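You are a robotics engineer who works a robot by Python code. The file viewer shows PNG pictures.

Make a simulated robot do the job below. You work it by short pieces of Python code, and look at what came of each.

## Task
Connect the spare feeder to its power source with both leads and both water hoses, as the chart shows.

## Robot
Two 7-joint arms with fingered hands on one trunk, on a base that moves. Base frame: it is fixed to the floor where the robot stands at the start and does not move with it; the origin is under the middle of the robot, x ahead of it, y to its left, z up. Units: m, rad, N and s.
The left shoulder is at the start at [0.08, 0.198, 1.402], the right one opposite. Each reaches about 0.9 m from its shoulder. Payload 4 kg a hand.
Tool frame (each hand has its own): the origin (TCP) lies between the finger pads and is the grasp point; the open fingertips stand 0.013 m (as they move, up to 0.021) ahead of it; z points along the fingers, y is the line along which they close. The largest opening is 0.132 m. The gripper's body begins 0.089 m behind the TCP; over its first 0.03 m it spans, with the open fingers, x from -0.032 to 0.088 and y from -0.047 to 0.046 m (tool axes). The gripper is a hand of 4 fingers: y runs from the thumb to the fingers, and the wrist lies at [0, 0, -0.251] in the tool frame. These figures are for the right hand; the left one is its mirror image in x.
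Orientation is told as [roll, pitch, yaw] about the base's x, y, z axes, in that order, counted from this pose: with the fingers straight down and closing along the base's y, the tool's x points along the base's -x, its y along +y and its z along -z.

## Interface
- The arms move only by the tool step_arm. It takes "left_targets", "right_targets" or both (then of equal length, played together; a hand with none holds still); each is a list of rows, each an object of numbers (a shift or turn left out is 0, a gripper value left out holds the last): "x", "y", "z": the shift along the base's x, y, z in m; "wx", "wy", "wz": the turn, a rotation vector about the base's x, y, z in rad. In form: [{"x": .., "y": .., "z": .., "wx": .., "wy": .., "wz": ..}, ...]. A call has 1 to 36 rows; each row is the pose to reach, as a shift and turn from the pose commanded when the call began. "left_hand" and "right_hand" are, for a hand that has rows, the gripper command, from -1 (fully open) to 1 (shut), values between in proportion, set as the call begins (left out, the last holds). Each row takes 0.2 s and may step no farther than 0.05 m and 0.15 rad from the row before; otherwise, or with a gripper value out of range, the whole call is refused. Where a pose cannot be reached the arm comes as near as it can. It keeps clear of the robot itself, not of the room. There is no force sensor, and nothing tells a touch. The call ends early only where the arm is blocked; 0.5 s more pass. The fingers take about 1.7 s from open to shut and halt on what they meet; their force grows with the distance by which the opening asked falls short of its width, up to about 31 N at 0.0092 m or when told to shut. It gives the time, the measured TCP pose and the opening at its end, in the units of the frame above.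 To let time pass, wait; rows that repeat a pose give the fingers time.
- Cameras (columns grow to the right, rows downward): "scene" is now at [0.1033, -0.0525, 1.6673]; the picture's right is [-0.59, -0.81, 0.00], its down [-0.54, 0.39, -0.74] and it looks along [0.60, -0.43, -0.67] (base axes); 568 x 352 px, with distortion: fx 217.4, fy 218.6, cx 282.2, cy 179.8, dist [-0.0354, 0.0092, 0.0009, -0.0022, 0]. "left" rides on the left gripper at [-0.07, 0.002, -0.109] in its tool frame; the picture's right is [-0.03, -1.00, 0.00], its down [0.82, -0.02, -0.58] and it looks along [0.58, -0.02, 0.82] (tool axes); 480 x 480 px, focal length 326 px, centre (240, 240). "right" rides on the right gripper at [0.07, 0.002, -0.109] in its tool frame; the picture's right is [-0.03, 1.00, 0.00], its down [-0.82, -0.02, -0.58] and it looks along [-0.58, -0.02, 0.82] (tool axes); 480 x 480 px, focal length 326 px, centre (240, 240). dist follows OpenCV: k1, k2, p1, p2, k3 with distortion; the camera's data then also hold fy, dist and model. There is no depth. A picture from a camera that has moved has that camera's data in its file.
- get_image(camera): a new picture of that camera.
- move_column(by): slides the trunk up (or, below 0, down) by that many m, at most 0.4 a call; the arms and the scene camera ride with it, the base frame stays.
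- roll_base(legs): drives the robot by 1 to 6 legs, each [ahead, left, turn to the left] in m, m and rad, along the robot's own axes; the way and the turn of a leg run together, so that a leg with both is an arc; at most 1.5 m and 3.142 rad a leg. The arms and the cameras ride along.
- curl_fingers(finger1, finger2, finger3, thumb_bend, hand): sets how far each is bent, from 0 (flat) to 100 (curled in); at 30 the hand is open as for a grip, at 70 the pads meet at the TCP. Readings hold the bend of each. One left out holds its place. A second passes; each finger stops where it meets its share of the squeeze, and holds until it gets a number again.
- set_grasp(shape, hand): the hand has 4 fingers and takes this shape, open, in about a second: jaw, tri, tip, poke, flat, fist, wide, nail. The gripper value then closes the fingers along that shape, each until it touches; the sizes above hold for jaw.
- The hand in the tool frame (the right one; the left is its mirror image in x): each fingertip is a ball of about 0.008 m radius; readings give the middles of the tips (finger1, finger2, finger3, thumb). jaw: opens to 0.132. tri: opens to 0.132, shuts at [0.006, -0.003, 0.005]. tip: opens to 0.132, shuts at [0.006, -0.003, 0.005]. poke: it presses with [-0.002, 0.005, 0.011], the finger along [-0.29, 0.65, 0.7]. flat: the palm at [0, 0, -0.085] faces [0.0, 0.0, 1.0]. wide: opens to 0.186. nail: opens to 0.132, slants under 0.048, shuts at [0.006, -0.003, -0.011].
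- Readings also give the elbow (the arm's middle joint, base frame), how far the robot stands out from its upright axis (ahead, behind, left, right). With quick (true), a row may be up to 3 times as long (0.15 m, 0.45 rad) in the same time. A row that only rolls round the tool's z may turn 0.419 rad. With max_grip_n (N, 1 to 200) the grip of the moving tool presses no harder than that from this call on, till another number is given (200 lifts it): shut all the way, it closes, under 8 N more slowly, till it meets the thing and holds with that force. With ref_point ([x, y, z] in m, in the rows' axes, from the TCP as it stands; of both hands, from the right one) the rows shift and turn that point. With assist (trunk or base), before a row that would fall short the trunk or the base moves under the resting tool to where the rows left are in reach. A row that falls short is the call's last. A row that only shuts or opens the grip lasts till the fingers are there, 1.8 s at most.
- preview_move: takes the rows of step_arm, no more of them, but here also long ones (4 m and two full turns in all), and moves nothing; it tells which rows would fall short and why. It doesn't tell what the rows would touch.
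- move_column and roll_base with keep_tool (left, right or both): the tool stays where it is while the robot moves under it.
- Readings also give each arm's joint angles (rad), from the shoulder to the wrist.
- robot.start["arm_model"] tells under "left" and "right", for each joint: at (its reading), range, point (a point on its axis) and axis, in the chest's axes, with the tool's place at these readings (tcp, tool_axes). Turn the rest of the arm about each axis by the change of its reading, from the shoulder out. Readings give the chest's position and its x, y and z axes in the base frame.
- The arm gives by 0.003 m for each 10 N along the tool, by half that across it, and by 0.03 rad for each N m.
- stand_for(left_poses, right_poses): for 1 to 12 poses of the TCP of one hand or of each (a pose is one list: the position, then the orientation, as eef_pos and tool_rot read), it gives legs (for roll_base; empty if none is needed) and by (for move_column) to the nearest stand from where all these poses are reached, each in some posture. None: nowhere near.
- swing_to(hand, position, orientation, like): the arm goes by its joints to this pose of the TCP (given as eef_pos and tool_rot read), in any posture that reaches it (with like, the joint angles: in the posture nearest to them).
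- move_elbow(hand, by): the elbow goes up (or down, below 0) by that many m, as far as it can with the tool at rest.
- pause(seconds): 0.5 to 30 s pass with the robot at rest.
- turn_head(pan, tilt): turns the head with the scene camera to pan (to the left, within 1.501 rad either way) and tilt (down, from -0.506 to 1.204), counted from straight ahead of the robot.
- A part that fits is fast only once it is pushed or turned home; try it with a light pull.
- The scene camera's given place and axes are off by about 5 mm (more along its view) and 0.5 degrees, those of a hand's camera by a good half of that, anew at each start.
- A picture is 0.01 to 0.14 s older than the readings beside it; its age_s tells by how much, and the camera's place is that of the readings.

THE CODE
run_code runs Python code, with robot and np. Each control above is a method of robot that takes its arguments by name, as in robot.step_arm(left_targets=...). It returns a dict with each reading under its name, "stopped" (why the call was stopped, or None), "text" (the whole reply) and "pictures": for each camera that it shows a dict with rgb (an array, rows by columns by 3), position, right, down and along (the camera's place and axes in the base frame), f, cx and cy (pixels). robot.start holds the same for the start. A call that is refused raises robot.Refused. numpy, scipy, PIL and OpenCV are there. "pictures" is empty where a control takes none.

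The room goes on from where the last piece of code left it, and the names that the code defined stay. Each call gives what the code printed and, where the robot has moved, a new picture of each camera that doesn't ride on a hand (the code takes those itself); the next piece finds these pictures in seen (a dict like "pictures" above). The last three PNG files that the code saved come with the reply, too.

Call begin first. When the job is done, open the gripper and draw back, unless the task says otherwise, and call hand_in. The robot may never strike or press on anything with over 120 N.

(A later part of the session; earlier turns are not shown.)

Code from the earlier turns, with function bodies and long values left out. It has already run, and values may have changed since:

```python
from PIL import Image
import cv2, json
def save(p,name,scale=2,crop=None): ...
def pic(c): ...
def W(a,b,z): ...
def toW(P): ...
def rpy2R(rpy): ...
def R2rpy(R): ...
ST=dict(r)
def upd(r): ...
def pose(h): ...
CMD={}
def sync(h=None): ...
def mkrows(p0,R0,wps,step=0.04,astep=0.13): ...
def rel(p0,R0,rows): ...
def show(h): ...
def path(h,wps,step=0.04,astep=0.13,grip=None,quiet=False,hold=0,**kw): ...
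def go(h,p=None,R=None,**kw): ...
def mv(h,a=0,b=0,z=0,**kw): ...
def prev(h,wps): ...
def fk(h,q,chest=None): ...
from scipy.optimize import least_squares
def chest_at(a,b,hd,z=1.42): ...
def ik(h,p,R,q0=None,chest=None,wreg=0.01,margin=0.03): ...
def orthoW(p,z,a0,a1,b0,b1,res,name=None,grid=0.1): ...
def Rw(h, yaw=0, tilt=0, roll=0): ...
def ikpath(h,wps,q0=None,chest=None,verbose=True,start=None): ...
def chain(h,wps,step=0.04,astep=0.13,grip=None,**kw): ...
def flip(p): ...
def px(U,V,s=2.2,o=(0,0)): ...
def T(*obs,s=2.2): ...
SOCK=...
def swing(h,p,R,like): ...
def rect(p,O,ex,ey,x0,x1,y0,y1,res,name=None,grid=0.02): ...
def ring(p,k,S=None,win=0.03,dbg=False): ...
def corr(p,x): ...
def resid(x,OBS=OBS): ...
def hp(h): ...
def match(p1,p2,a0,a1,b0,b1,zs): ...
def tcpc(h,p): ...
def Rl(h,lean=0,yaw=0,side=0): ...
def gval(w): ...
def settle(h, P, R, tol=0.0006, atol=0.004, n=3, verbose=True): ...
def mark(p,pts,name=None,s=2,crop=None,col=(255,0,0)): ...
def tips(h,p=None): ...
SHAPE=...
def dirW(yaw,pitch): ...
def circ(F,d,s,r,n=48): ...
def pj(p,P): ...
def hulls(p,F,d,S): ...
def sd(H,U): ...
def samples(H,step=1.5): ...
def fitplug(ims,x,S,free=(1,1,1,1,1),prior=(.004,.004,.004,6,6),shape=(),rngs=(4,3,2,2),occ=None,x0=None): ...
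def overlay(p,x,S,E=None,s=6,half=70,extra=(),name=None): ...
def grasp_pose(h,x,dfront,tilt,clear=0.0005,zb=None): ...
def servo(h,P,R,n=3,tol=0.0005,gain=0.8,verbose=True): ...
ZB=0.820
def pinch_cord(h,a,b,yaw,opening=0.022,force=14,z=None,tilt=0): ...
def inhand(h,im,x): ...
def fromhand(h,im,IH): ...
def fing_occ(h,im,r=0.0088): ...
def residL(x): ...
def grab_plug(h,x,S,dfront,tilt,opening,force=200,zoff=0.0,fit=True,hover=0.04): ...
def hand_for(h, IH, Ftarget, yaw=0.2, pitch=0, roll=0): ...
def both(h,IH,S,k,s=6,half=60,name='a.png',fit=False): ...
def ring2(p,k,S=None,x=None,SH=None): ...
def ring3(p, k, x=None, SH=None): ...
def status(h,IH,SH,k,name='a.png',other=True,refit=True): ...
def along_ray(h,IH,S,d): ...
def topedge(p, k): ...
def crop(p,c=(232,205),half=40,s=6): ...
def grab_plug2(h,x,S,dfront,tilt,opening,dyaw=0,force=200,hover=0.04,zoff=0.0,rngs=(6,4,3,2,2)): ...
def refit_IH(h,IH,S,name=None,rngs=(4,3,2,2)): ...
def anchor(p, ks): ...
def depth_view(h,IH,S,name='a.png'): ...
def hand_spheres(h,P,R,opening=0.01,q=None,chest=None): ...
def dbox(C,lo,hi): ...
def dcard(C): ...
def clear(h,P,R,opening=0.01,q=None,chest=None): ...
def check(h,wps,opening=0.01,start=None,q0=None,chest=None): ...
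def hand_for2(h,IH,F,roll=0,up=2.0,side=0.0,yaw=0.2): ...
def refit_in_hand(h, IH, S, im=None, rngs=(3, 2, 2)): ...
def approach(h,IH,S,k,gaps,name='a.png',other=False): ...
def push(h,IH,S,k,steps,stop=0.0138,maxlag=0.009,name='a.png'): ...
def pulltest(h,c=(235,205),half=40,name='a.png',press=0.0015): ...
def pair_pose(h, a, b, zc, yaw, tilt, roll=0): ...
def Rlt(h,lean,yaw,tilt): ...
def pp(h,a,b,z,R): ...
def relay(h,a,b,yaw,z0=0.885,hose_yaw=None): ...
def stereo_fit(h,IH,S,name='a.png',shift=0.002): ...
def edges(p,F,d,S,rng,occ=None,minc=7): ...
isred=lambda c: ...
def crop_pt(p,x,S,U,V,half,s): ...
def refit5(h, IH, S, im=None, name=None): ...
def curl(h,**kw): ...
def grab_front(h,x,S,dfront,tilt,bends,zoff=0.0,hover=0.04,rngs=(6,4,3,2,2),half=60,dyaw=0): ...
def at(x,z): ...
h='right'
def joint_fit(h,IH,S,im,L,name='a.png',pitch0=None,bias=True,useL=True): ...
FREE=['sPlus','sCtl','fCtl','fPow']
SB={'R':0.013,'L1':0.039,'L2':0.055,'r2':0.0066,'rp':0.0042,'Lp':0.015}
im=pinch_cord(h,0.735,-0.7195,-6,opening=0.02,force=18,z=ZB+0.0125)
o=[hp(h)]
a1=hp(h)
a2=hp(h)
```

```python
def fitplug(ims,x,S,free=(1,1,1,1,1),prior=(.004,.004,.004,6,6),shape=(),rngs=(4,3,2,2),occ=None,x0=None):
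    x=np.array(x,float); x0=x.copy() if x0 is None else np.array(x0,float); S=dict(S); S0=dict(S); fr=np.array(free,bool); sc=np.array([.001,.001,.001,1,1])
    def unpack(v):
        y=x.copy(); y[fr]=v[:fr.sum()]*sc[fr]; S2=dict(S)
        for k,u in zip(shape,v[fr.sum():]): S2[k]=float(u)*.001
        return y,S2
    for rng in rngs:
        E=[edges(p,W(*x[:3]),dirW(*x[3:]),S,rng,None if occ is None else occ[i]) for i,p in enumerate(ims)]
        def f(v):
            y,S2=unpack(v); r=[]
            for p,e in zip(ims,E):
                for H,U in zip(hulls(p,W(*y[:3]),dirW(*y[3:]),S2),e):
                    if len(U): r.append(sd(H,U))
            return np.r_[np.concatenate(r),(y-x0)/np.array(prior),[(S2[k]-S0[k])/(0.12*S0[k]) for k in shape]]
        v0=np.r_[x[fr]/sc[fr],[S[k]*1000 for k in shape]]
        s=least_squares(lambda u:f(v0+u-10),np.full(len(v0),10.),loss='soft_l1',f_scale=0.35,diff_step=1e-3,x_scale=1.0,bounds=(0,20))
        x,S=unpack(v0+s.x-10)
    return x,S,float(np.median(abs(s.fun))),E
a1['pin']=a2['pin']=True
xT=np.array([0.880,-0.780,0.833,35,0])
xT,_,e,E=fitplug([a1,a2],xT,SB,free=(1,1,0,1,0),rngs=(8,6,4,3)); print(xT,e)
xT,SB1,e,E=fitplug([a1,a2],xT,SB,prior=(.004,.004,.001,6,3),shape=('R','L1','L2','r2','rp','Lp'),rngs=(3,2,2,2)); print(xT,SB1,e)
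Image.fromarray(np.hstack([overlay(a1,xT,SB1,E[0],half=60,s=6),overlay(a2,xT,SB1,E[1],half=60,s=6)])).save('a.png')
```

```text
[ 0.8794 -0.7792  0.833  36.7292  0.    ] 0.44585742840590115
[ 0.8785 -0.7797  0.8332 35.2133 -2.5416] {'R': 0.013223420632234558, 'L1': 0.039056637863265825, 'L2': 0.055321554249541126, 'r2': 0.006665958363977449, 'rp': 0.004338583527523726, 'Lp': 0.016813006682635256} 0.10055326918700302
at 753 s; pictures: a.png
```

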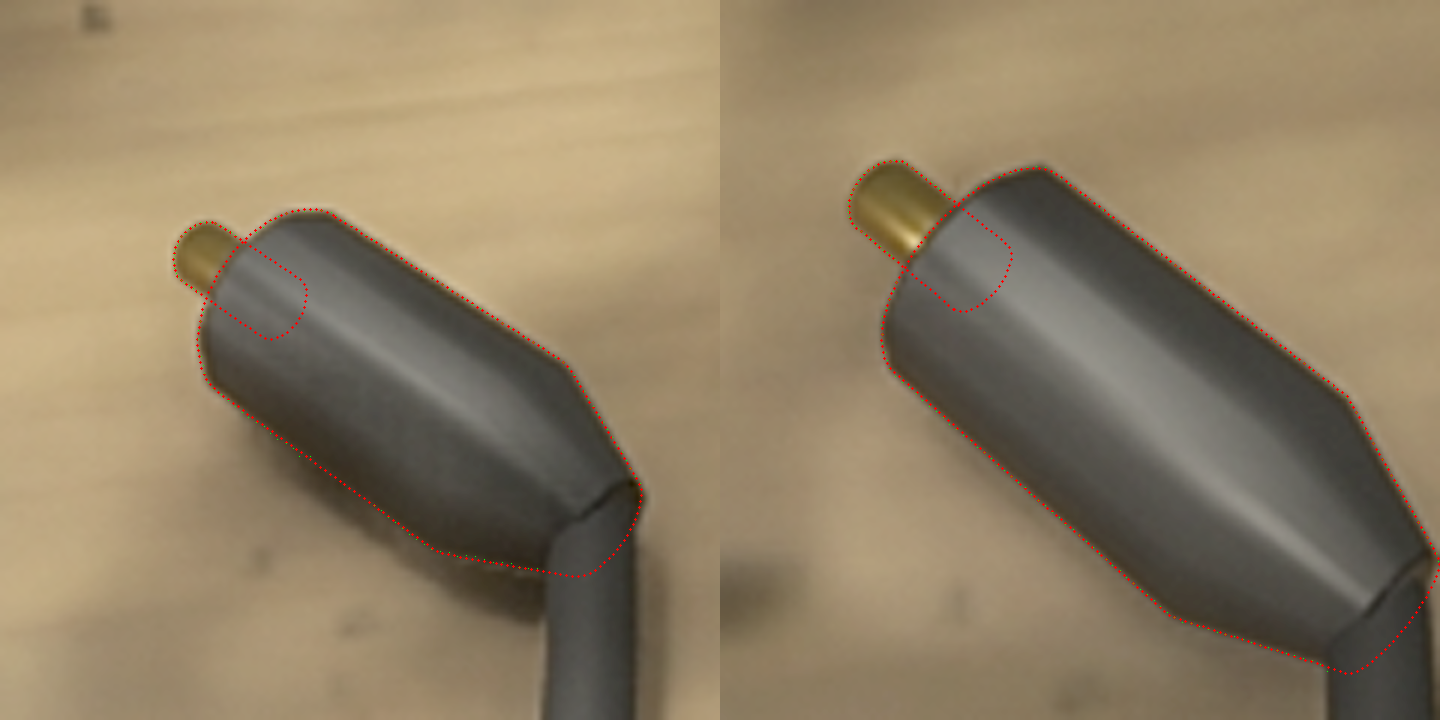

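```python
SB=dict(R=0.0132,L1=0.039,L2=0.0553,r2=0.0067,rp=0.0043,Lp=0.0168); SHAPE['black']=SB
def meas(h):
    im=hp(h); p,R=tcpc(h,im); return im,(p+pose(h)[0])/2
def gpose(h,x,d,tilt,dz,dyaw=0):
    R=Rw(h,x[3]+dyaw,tilt); sg=-1 if h=='right' else 1
    c=W(*x[:3])-dirW(x[3],x[4])*d+[0,0,dz]; return c-R@np.array([sg*0.018,0,0.0055]),R
def straddle(h,x,S,d,tilt,dz,opening,hover=0.04,dyaw=0,free=(1,1,0,1,1),rngs=(6,4,3,2,2)):
    x=np.array(x,float); os_=[]; PG,RG=gpose(h,x,d,tilt,dz,dyaw)
    if not chain(h,[(PG+[0,0,hover],RG)],grip=gval(opening),hold=3,step=0.02,quiet=True): return None
    im,_=meas(h); im['pin']=True
    x,_,e,E=fitplug([im],x,S,free=free,prior=(.004,.004,.001,6,1.5),rngs=rngs,occ=[fing_occ(h,im)]); print(x,e); os_.append(overlay(im,x,S,E[0],half=90,s=4))
    PG,RG=gpose(h,x,d,tilt,dz,dyaw)
    chain(h,[(PG+[0,0,0.014],RG)],hold=2,step=0.01,quiet=True)
    im,p=meas(h); err=PG+[0,0,0.014]-p; err[2]*=0.5
    chain(h,[(PG+err*0.8,RG)],hold=2,step=0.004,quiet=True)
    for it in range(3):
        im,p=meas(h); im['pin']=True
        x,_,e,E=fitplug([im],x,S,free=free,prior=(.004,.004,.001,6,1.5),occ=[fing_occ(h,im)]); PG,_=gpose(h,x,d,tilt,dz,dyaw)
        err=PG-tcpc(h,im)[0]; err[2]=PG[2]-p[2]; print(x,round(e,2),'err',np.round(toW(err)*1000,1))
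        if abs(err).max()<0.0011 or it==2: break
        go(h,CMD[h][0]+err*0.9,hold=2,step=0.002,quiet=True)
    os_.append(overlay(im,x,S,E[0],half=90,s=4,extra=tips(h,im))); Image.fromarray(np.hstack(os_)).save('a.png')
    print('in hand',inhand(h,im,x),[np.round(toW(t),4) for t in tips(h,im)]); return x
P,R=gpose(h,xT,0.0135,1.5,-0.0012); check(h,[(P+[0,0,0.04],R),(P,R)],0.04)
x=straddle(h,xT,SB,0.0135,1.5,-0.0012,0.04); save(hp(h),'b.png',1.5)
```

```text
0 [ 0.08  0.28  0.87  0.58  0.74 -2.11 -1.55] ik 0.0000 {'bench': (0.044, 'finger')}
1 [ 0.08  0.31  0.75  0.58  0.67 -1.98 -1.62] ik 0.0000 {'bench': (0.004, 'finger')}
[ 0.8755 -0.7807  0.8332 36.6509 -2.3379] 0.12891111239713382
[ 0.8774 -0.7783  0.8332 36.8309 -1.8613] 0.34 err [ 0.8  2.  -1. ]
[ 0.8781 -0.7784  0.8332 36.7914 -1.525 ] 0.51 err [ 0.4  1.6 -0.1]
[ 0.8753 -0.7804  0.8332 36.5186 -1.8101] 0.19 err [-1.3 -1.3  2.4]
in hand (array([-0.0297, -0.0002,  0.0024]), array([-0.9985,  0.0006,  0.0551])) [array([ 0.82  , -0.7863,  0.8295]), array([ 0.8487, -0.7642,  0.8302]), array([ 0.8818, -0.8097,  0.8305]), array([ 0.8535, -0.8305,  0.8296])]
at 759 s; pictures: scene, a.png, b.png
```

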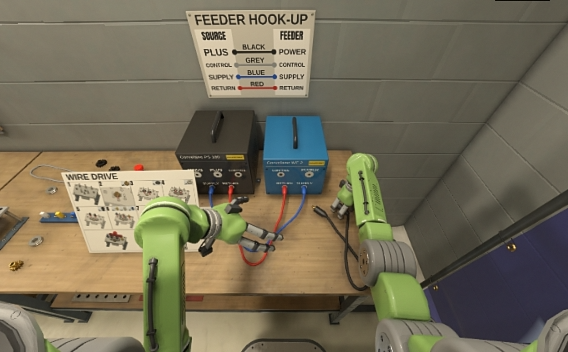

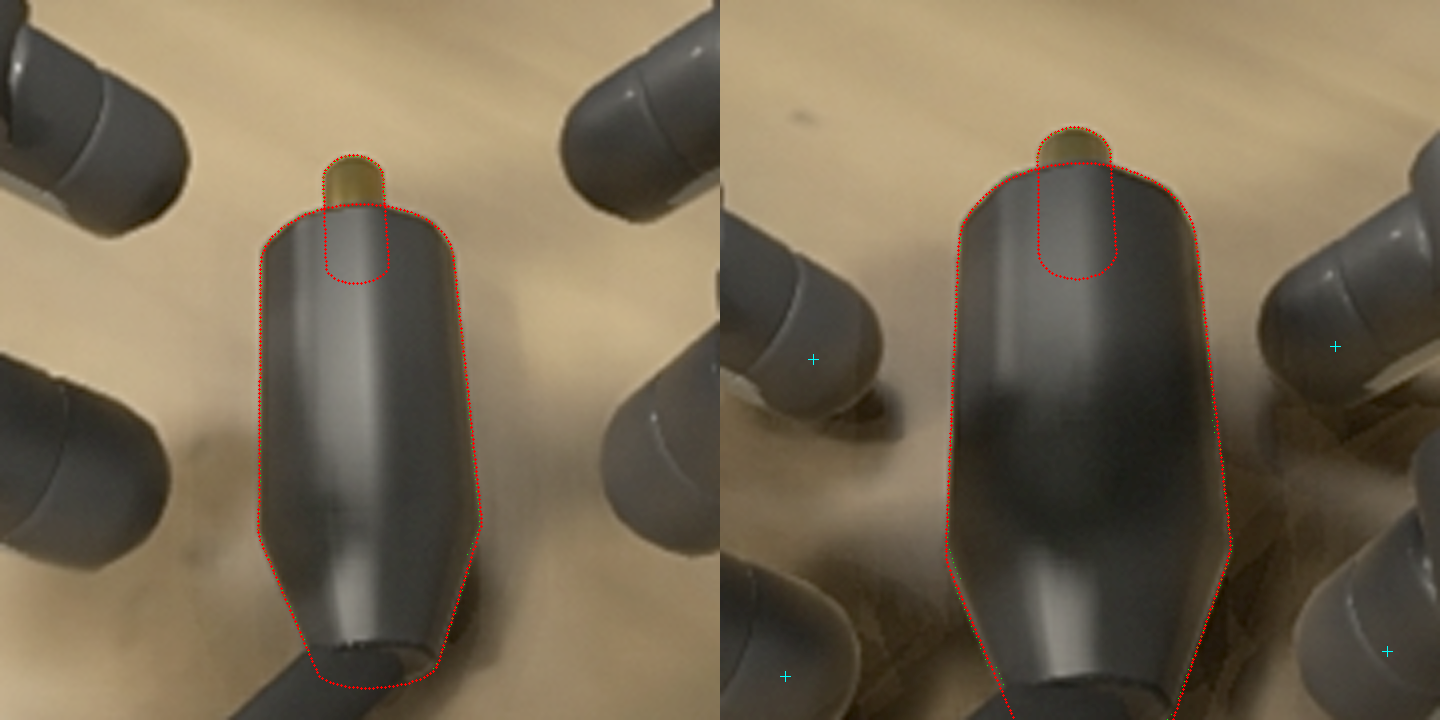

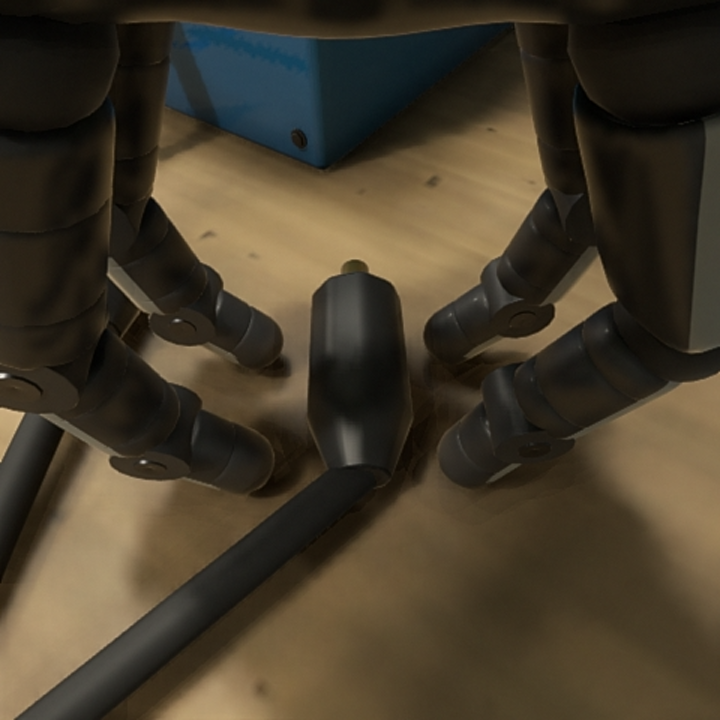

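```python
def free_fit(h,IH,S,im=None,zp=0.003,pp_=4,rngs=(4,3,2,2),r=0.0095):
    # full fit in the tool's frame
    im=hp(h) if im is None else im; q=dict(im); q['pin']=True; p,R=tcpc(h,im); R0=Rw(h,0,1.5); D=R0@R.T
    q['position']=D@(im['position']-p)
    for n in('right','down','along'): q[n]=D@im[n]
    x=fromhand(h,q,IH); x2,_,e,E=fitplug([q],x,S,prior=(.004,.004,zp,6,pp_),rngs=rngs,occ=[fing_occ(h,q,r)])
    I2=inhand(h,q,x2); print(' in-hand',np.round(I2[0]*1000,1),np.round(np.degrees(I2[1][1:]),1),'res',round(e,2))
    return I2,overlay(q,x2,S,E[0],half=90,s=4,extra=tips(h,q))
im=hp(h); IH=inhand(h,im,x); IH,_=free_fit(h,IH,SB,im)
go(h,CMD[h][0]-dirW(36.5,0)*0.0015+[0,0,0.0015],hold=3,step=0.001); IH,_=free_fit(h,IH,SB,rngs=(6,4,3,2))
go(h,grip=1,hold=4,max_grip_n=200); print(ST[h+'_fingertips'],ST[h+'_bend']); IH,o1=free_fit(h,IH,SB,rngs=(8,6,4,3,2))
mv(h,z=0.03,step=0.006,hold=3,quiet=True); print(ST[h+'_fingertips']); IH,o2=free_fit(h,IH,SB)
Image.fromarray(np.hstack([o1,o2])).save('a.png'); save(hp(h),'b.png',1.5)
```

```text
in-hand [-30.   -0.2   2.7] [0.1 3.3] res 0.15
right W [ 0.8489 -0.7969  0.8382] err [-0.0012 -0.0016 -0.0006] aerr [ 0.0007  0.0007 -0.0007] w 0.0395 q [0.08, 0.269, 0.791, 0.59, 0.679, -1.995, -1.632] t 760.1
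 in-hand [-31.   -0.8   4.9] [0.1 3.1] res 0.15
right W [ 0.849  -0.7968  0.838 ] err [-0.0011 -0.0014 -0.0008] aerr [ 0.0007  0.0007 -0.0007] w 0.0169 q [0.08, 0.269, 0.791, 0.59, 0.677, -1.995, -1.632] t 762.1
[[0.0177, 0.0134, 0.004], [-0.018, 0.0186, 0.0051], [-0.0176, -0.0165, 0.0035], [0.0192, -0.0125, 0.0042]] [67.0, 65.0, 65.0, 66.0]
 in-hand [-32.2   1.    4.2] [0.4 4.6] res 0.15
[[0.0177, 0.0134, 0.004], [-0.018, 0.0186, 0.0051], [-0.0176, -0.0165, 0.0035], [0.0187, -0.0125, 0.0033]]
 in-hand [-35.6   0.8   5.4] [-0.7  5.5] res 0.23
at 764 s; pictures: scene, a.png, b.png
```

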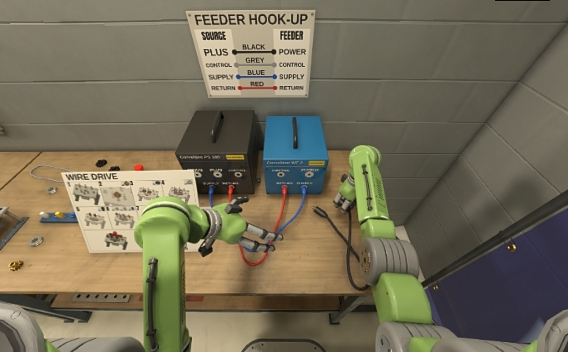

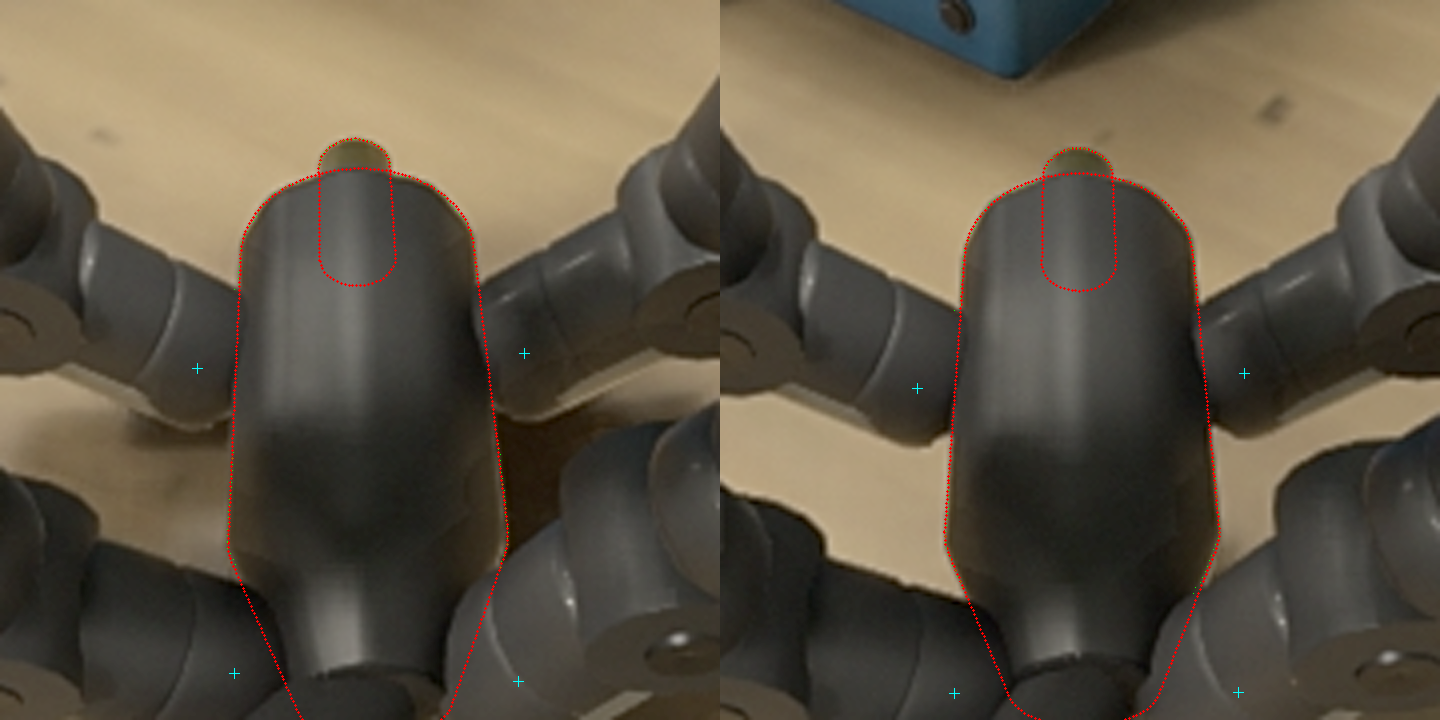

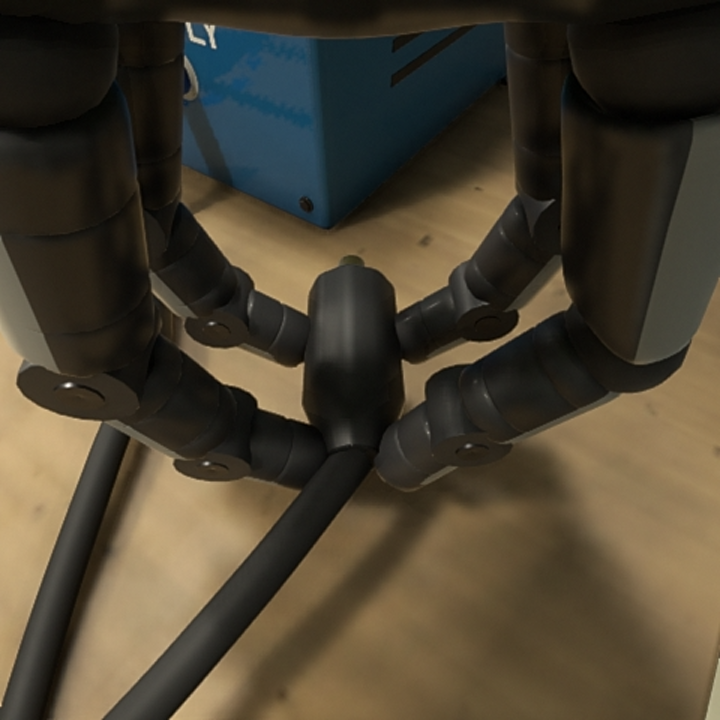

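```python
chain(h,[(W(0.83,-0.79,0.90),Rw(h,20,5)),(W(0.815,-0.76,0.93),Rw(h,15,6))],step=0.008,astep=0.05,hold=4); print(ST[h+'_fingertips']); IH,o1=free_fit(h,IH,SB)
upd(robot.pause(seconds=2)); IH,o2=free_fit(h,IH,SB)
im=hp(h); L=anchor(hp('left'),FREE); xh=fromhand(h,im,IH)
Image.fromarray(np.hstack([o2,overlay(L,xh,SB,None,half=45,s=8)])).save('a.png'); save(L,'b.png',1.6)
```

```text
right W [ 0.8157 -0.7598  0.9316] err [0.0007 0.0002 0.0016] aerr [0.0019 0.0044 0.0045] w 0.0173 q [0.017, -0.061, 1.262, 0.695, 0.843, -2.257, -1.035] t 767.3
[[0.0177, 0.0134, 0.004], [-0.018, 0.0186, 0.0051], [-0.0176, -0.0165, 0.0035], [0.0187, -0.0125, 0.0033]]
 in-hand [-35.5   0.7   5.2] [-0.9  4.7] res 0.17
 in-hand [-35.7   0.7   5.3] [-1.   4.7] res 0.2
 anchor ['fCtl', 'fPow'] [-0.1 -0.6 -0.3]
at 769 s; pictures: scene, a.png, b.png
```

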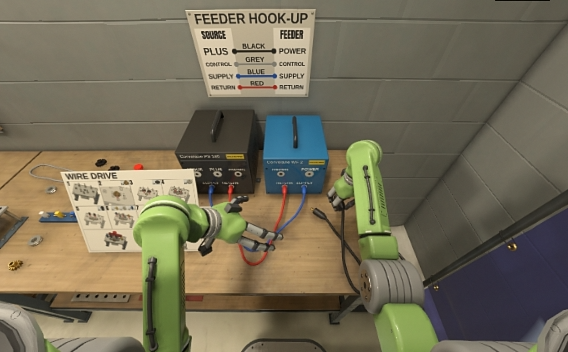

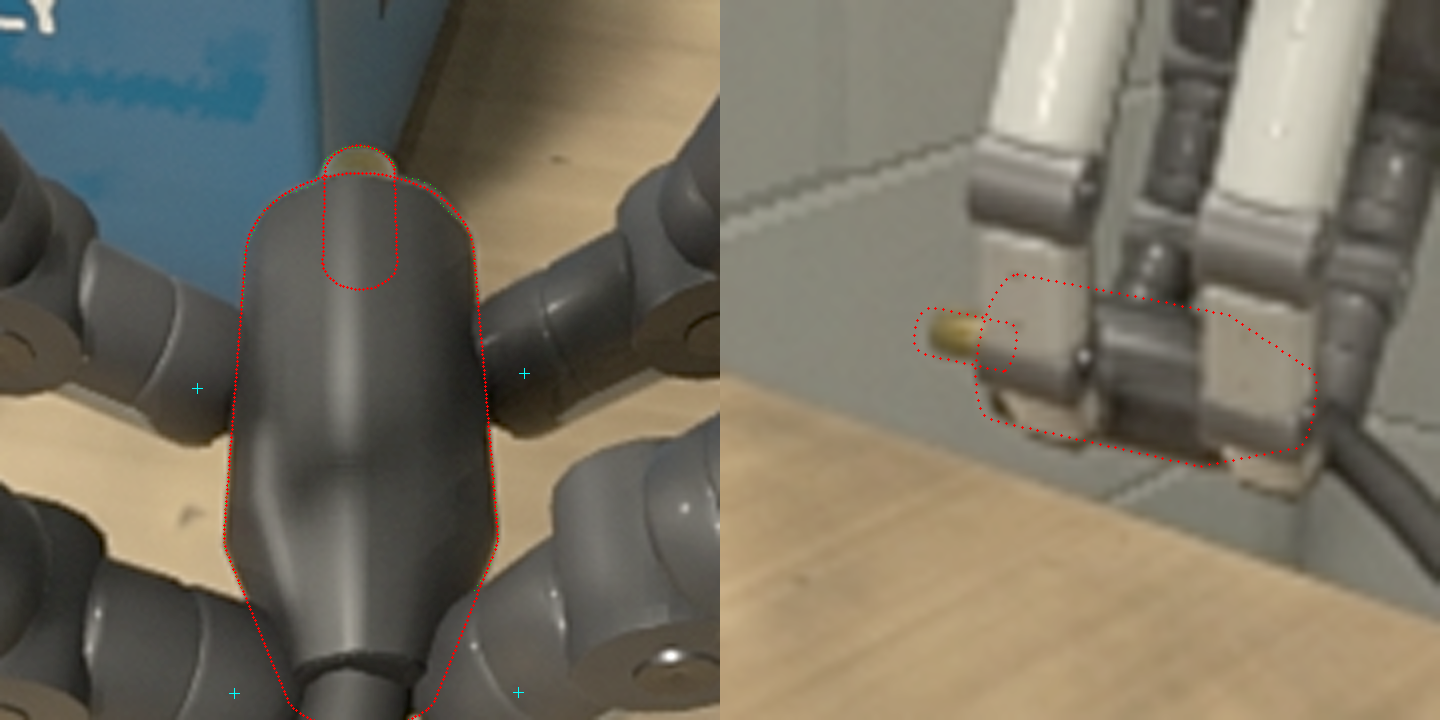

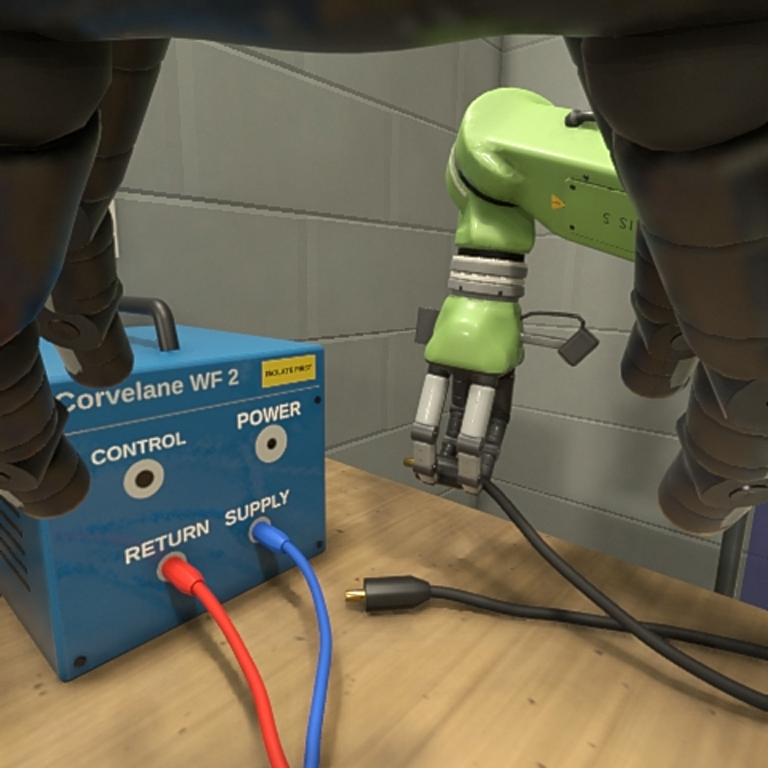

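```python
wp=[(W(0.81,-0.74,0.97),Rw(h,15,8)),(W(0.81,-0.68,0.985),Rw(h,25,8))]; check(h,wp,0.02)
chain(h,wp,step=0.012,astep=0.06,hold=1); s1=pic('scene')
r=upd(robot.roll_base(legs=[[0,0.09,0]])); sync(); s2=pic('scene')
r=upd(robot.roll_base(legs=[[0,0.09,0]])); sync(); show(h); print(toW(ST['chest position']),ST['robot x, y, heading'],ST[h+'_fingertips'])
IH,o2=free_fit(h,IH,SB); L=hp('left'); save(L,'b.png',1.6); save(pic('scene'),'c.png',2.4)
```

```text
0 [-0.02 -0.1   1.38  0.7   0.9  -2.33 -0.94] ik 0.0000 {}
1 [-0.14 -0.06  1.39  0.66  0.93 -2.37 -0.97] ik 0.0000 {}
right W [ 0.8109 -0.6815  0.9839] err [ 0.0009 -0.0015 -0.0011] aerr [-0.0007  0.0015 -0.0023] w 0.0176 q [-0.14, -0.073, 1.41, 0.658, 0.932, -2.37, -0.965] t 771.7
right W [ 0.8104 -0.5041  0.9843] err [0. 0. 0.] aerr [0. 0. 0.] w 0.0176 q [-0.14, -0.073, 1.412, 0.658, 0.932, -2.37, -0.965] t 775.5
[ 0.2522 -0.3806  1.3129] [0.1055, -0.4453, -0.353] [[0.0177, 0.0134, 0.004], [-0.018, 0.0186, 0.0051], [-0.0176, -0.0165, 0.0035], [0.0187, -0.0125, 0.0033]]
 in-hand [-35.7   0.8   4.9] [-1.   5.2] res 0.2
at 776 s; pictures: scene, b.png, c.png
```

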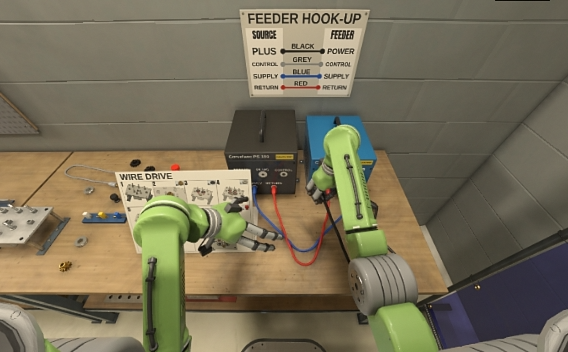

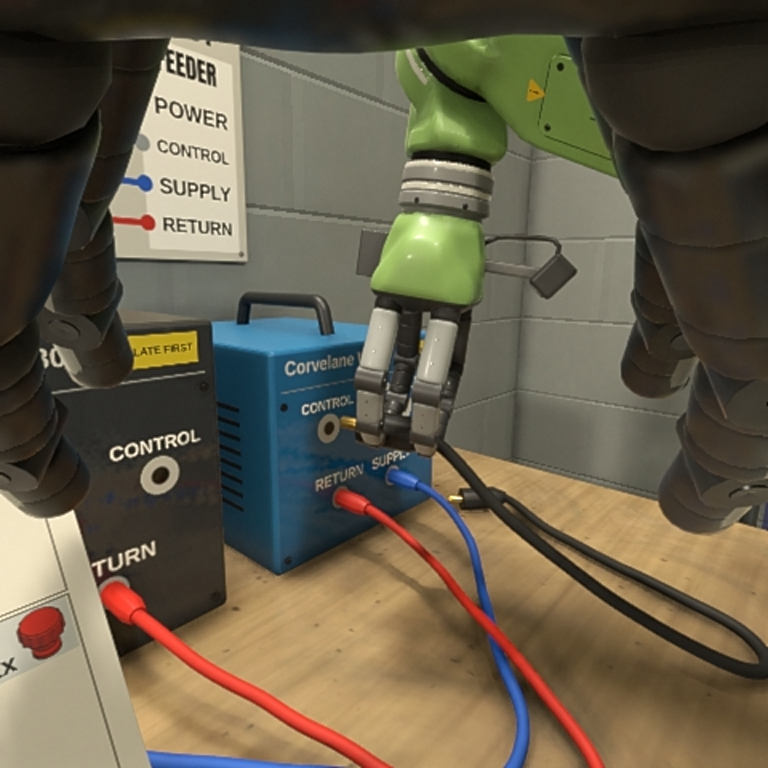

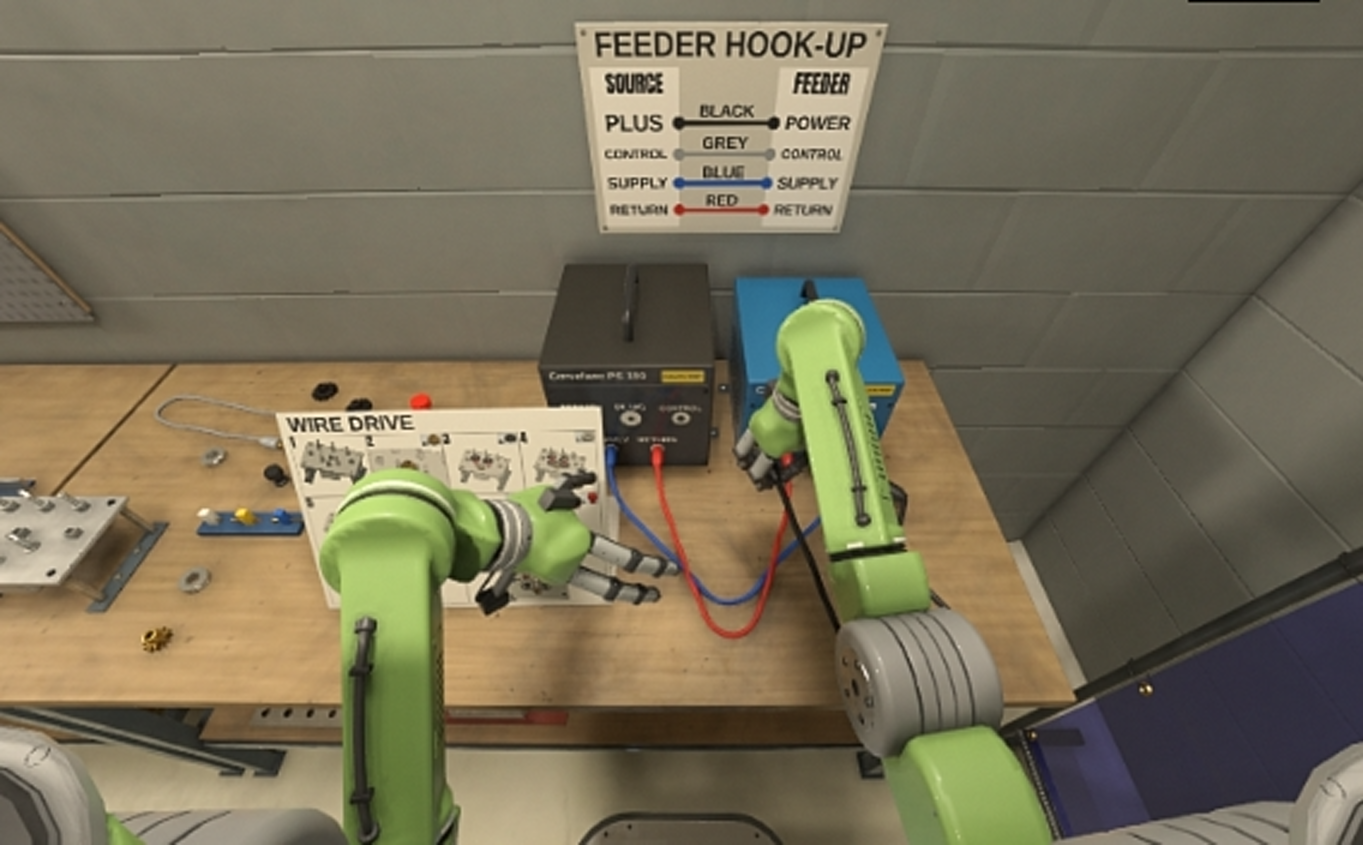

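```python
wp=[(W(0.825,-0.46,0.96),Rw(h,42,5))]; check(h,wp,0.02)
chain(h,wp,step=0.012,astep=0.06,hold=2)
chain('left',[(W(0.69,-0.335,1.035),Rw('left',-46,45))],hold=3)
IH,o2=free_fit(h,IH,SB)
im=anchor(hp(h),FREE); L=anchor(hp('left'),FREE); xh=fromhand(h,im,IH)
ex=[W(*fromhand(h,im,along_ray(h,IH,SB,d))[:3])+dirW(*xh[3:])*SB['Lp'] for d in(-0.004,0,0.004)]
Image.fromarray(np.hstack([o2,overlay(L,xh,SB,None,half=45,s=8,extra=ex)])).save('a.png'); save(L,'b.png',1.6); save(im,'c.png',1.6)
```

```text
0 [-0.21  0.12  1.2   0.6   0.91 -2.33 -1.22] ik 0.0000 {'fdr': (0.055, 'finger')}
right W [ 0.8269 -0.4619  0.9577] err [ 0.0019 -0.0019 -0.0023] aerr [ 0.0026 -0.0014 -0.0029] w 0.0176 q [-0.218, 0.11, 1.216, 0.595, 0.913, -2.337, -1.211] t 777.4
left W [ 0.6878 -0.3396  1.0361] err [-0.0022 -0.0046  0.0011] aerr [ 0.0015  0.0034 -0.0022] w 0.1307 q [-0.103, -0.88, 1.286, 1.819, 1.089, -1.915, -1.489] t 778.8
 in-hand [-35.7   0.9   5.1] [-0.9  4.8] res 0.28
 anchor ['sPlus', 'sCtl'] [-0.7 -0.7  0.5]
 anchor ['sCtl', 'fPow'] [ 0.1 -0.5  0.5]
at 779 s; pictures: scene, a.png, b.png, c.png
```

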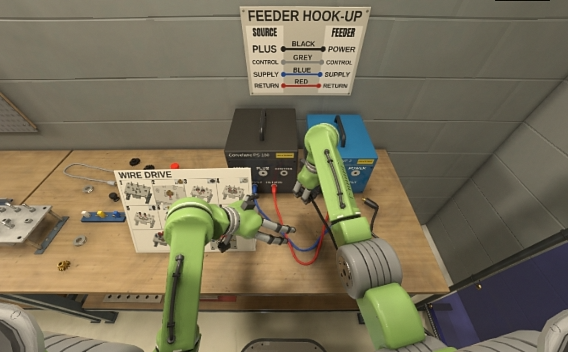

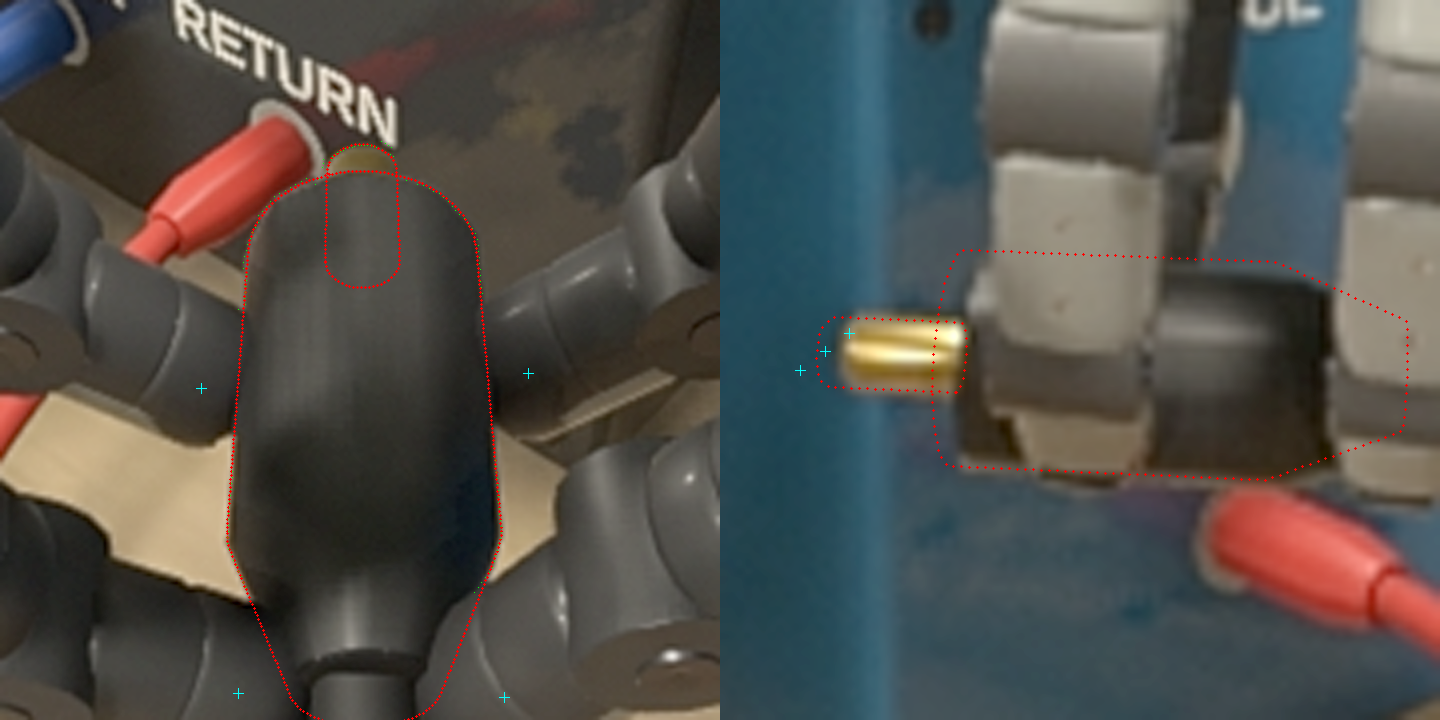

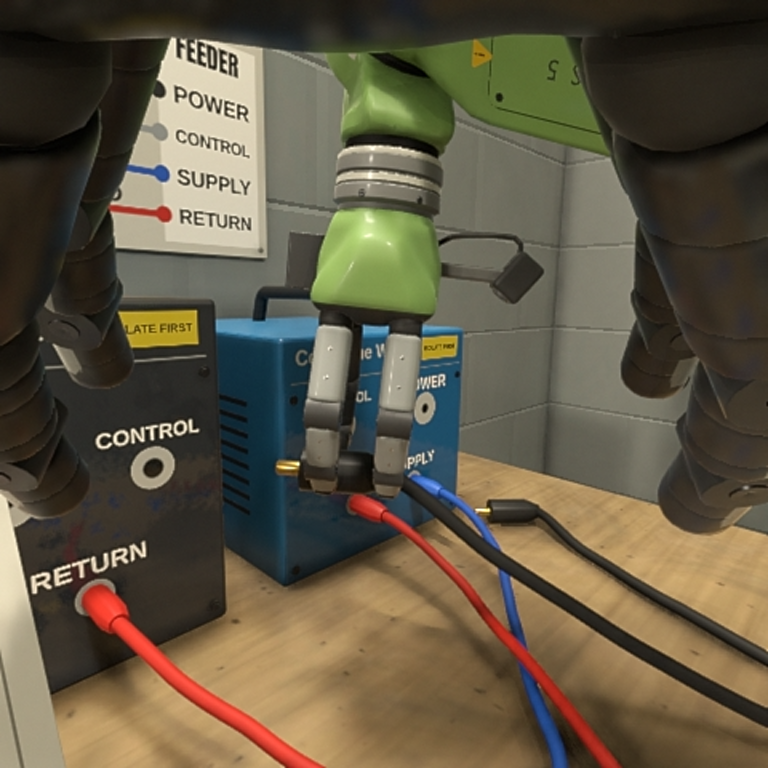

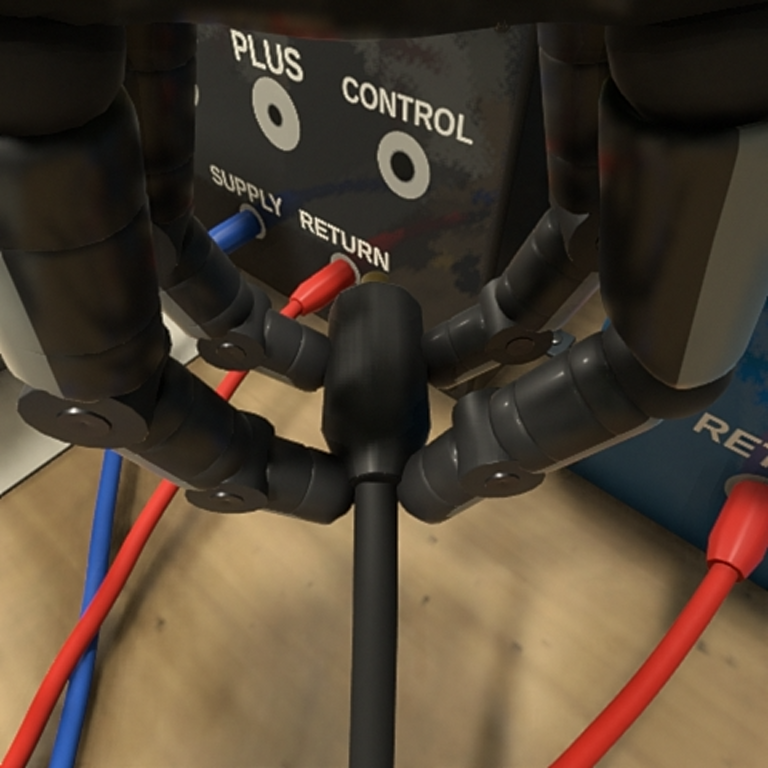

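```python
IH0=IH; IH=along_ray(h,IH0,SB,0.0012); print(IH)
chain('left',[(W(0.665,-0.305,1.06),Rw('left',-50,45))],hold=1)
r=upd(robot.roll_base(legs=[[0,0.10,0.005]],keep_tool='right')); sync(); print(toW(ST['chest position']),ST['robot x, y, heading'],ST['right_fingertips'])
k='sPlus'; Sk=SOCK[k]
for roll in (15,22):
    wps=[hand_for2(h,IH,Sk+[-0.065,-0.08,0.008],roll=roll/2,up=1,yaw=22),hand_for2(h,IH,Sk+[-0.042,-0.03,0.002],roll=roll,up=1,yaw=6),hand_for2(h,IH,Sk+[-0.034,0,0.001],roll=roll,up=1),hand_for2(h,IH,Sk,roll=roll,up=1)]
    print(roll,[np.round(toW(p),3) for p,R in wps]); check(h,wps,0.02)
```

```text
(array([-0.0348,  0.0009,  0.0042]), array([-0.9964, -0.0155,  0.0839]))
left W [ 0.6634 -0.3069  1.0622] err [-0.0016 -0.0019  0.0022] aerr [-0.0013 -0.0057 -0.0024] w 0.1307 q [0.079, -0.934, 1.347, 1.894, 1.372, -2.155, -1.482] t 780.0
[ 0.2522 -0.2835  1.3011] [0.1395, -0.3527, -0.343] [[0.0177, 0.0134, 0.004], [-0.018, 0.0186, 0.0051], [-0.0176, -0.0165, 0.0035], [0.0192, -0.0108, 0.0032]]
15 [array([ 0.839, -0.396,  0.96 ]), array([ 0.859, -0.337,  0.954]), array([ 0.867, -0.303,  0.953]), array([ 0.901, -0.303,  0.952])]
0 [-0.09  0.17  1.26  0.46  1.   -2.3  -0.99] ik 0.0000 {'src': (0.051, 'finger'), 'fdr': (0.053, 'finger')}
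1 [-0.15  0.25  1.18  0.41  0.99 -2.12 -0.75] ik 0.0000 {'card': (0.029, 'finger'), 'src': (0.044, 'finger')}
2 [-0.21  0.29  1.14  0.4   0.92 -2.05 -0.63] ik 0.0000 {'card': (0.005, 'palm'), 'src': (0.04, 'finger')}
3 [-0.2   0.5   0.94  0.33  0.88 -1.97 -0.7 ] ik 0.0000 {'card': (0.013, 'palm'), 'src': (0.006, 'finger')}
22 [array([ 0.839, -0.396,  0.96 ]), array([ 0.859, -0.337,  0.953]), array([ 0.867, -0.303,  0.952]), array([ 0.901, -0.303,  0.951])]
0 [-0.06  0.19  1.25  0.43  1.07 -2.31 -1.  ] ik 0.0000 {'src': (0.051, 'finger'), 'fdr': (0.052, 'finger')}
1 [-0.09  0.24  1.18  0.39  1.1  -2.09 -0.8 ] ik 0.0000 {'card': (0.031, 'finger'), 'src': (0.043, 'palm')}
2 [-0.16  0.26  1.15  0.4   1.02 -2.   -0.69] ik 0.0000 {'card': (0.016, 'palm'), 'src': (0.04, 'finger')}
3 [-0.15  0.46  0.96  0.33  0.99 -1.94 -0.75] ik 0.0000 {'card': (0.024, 'palm'), 'src': (0.006, 'finger')}
at 783 s; pictures: scene
```

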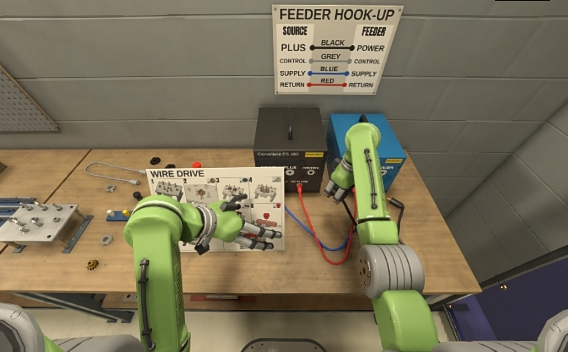

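```python
IH0,o1=free_fit(h,IH0,SB)
IH=along_ray(h,IH0,SB,0.0012); roll=26
wps=[hand_for2(h,IH,Sk+[-0.065,-0.08,0.008],roll=roll/2,up=1,yaw=22),hand_for2(h,IH,Sk+[-0.036,-0.03,0.002],roll=roll,up=1,yaw=4),hand_for2(h,IH,Sk+[-0.031,0,0.001],roll=roll,up=1),hand_for2(h,IH,Sk,roll=roll,up=1)]
check(h,wps,0.022)
chain(h,wps[:2],step=0.01,astep=0.06,hold=3); print(ST[h+'_fingertips'])
IH0,o2=free_fit(h,IH0,SB); Image.fromarray(np.hstack([o1,o2])).save('a.png'); save(hp(h),'b.png',1.6); save(pic('scene'),'c.png',5,crop=(220,100,400,260))
```

```text
in-hand [-35.7   0.9   5.1] [-1.   4.5] res 0.17
0 [-0.04  0.21  1.24  0.4   1.1  -2.31 -1.  ] ik 0.0000 {'src': (0.05, 'finger'), 'fdr': (0.052, 'finger')}
1 [-0.06  0.26  1.16  0.37  1.15 -2.06 -0.81] ik 0.0000 {'card': (0.036, 'finger'), 'src': (0.039, 'palm')}
2 [-0.13  0.26  1.14  0.39  1.09 -1.98 -0.73] ik 0.0000 {'card': (0.023, 'palm'), 'src': (0.037, 'finger')}
3 [-0.12  0.45  0.96  0.32  1.06 -1.92 -0.79] ik 0.0000 {'card': (0.031, 'palm'), 'src': (0.006, 'finger')}
right W [ 0.8632 -0.3337  0.955 ] err [-0.0018  0.0017  0.0016] aerr [ 0.0012 -0.0012  0.001 ] w 0.0177 q [-0.066, 0.23, 1.197, 0.365, 1.152, -2.058, -0.803] t 786.2
[[0.0177, 0.0134, 0.004], [-0.018, 0.0186, 0.0051], [-0.0176, -0.0165, 0.0035], [0.0192, -0.0108, 0.0032]]
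 in-hand [-36.5   0.8   5.7] [-1.3  5. ] res 0.32
at 786 s; pictures: scene, a.png, b.png, c.png
```

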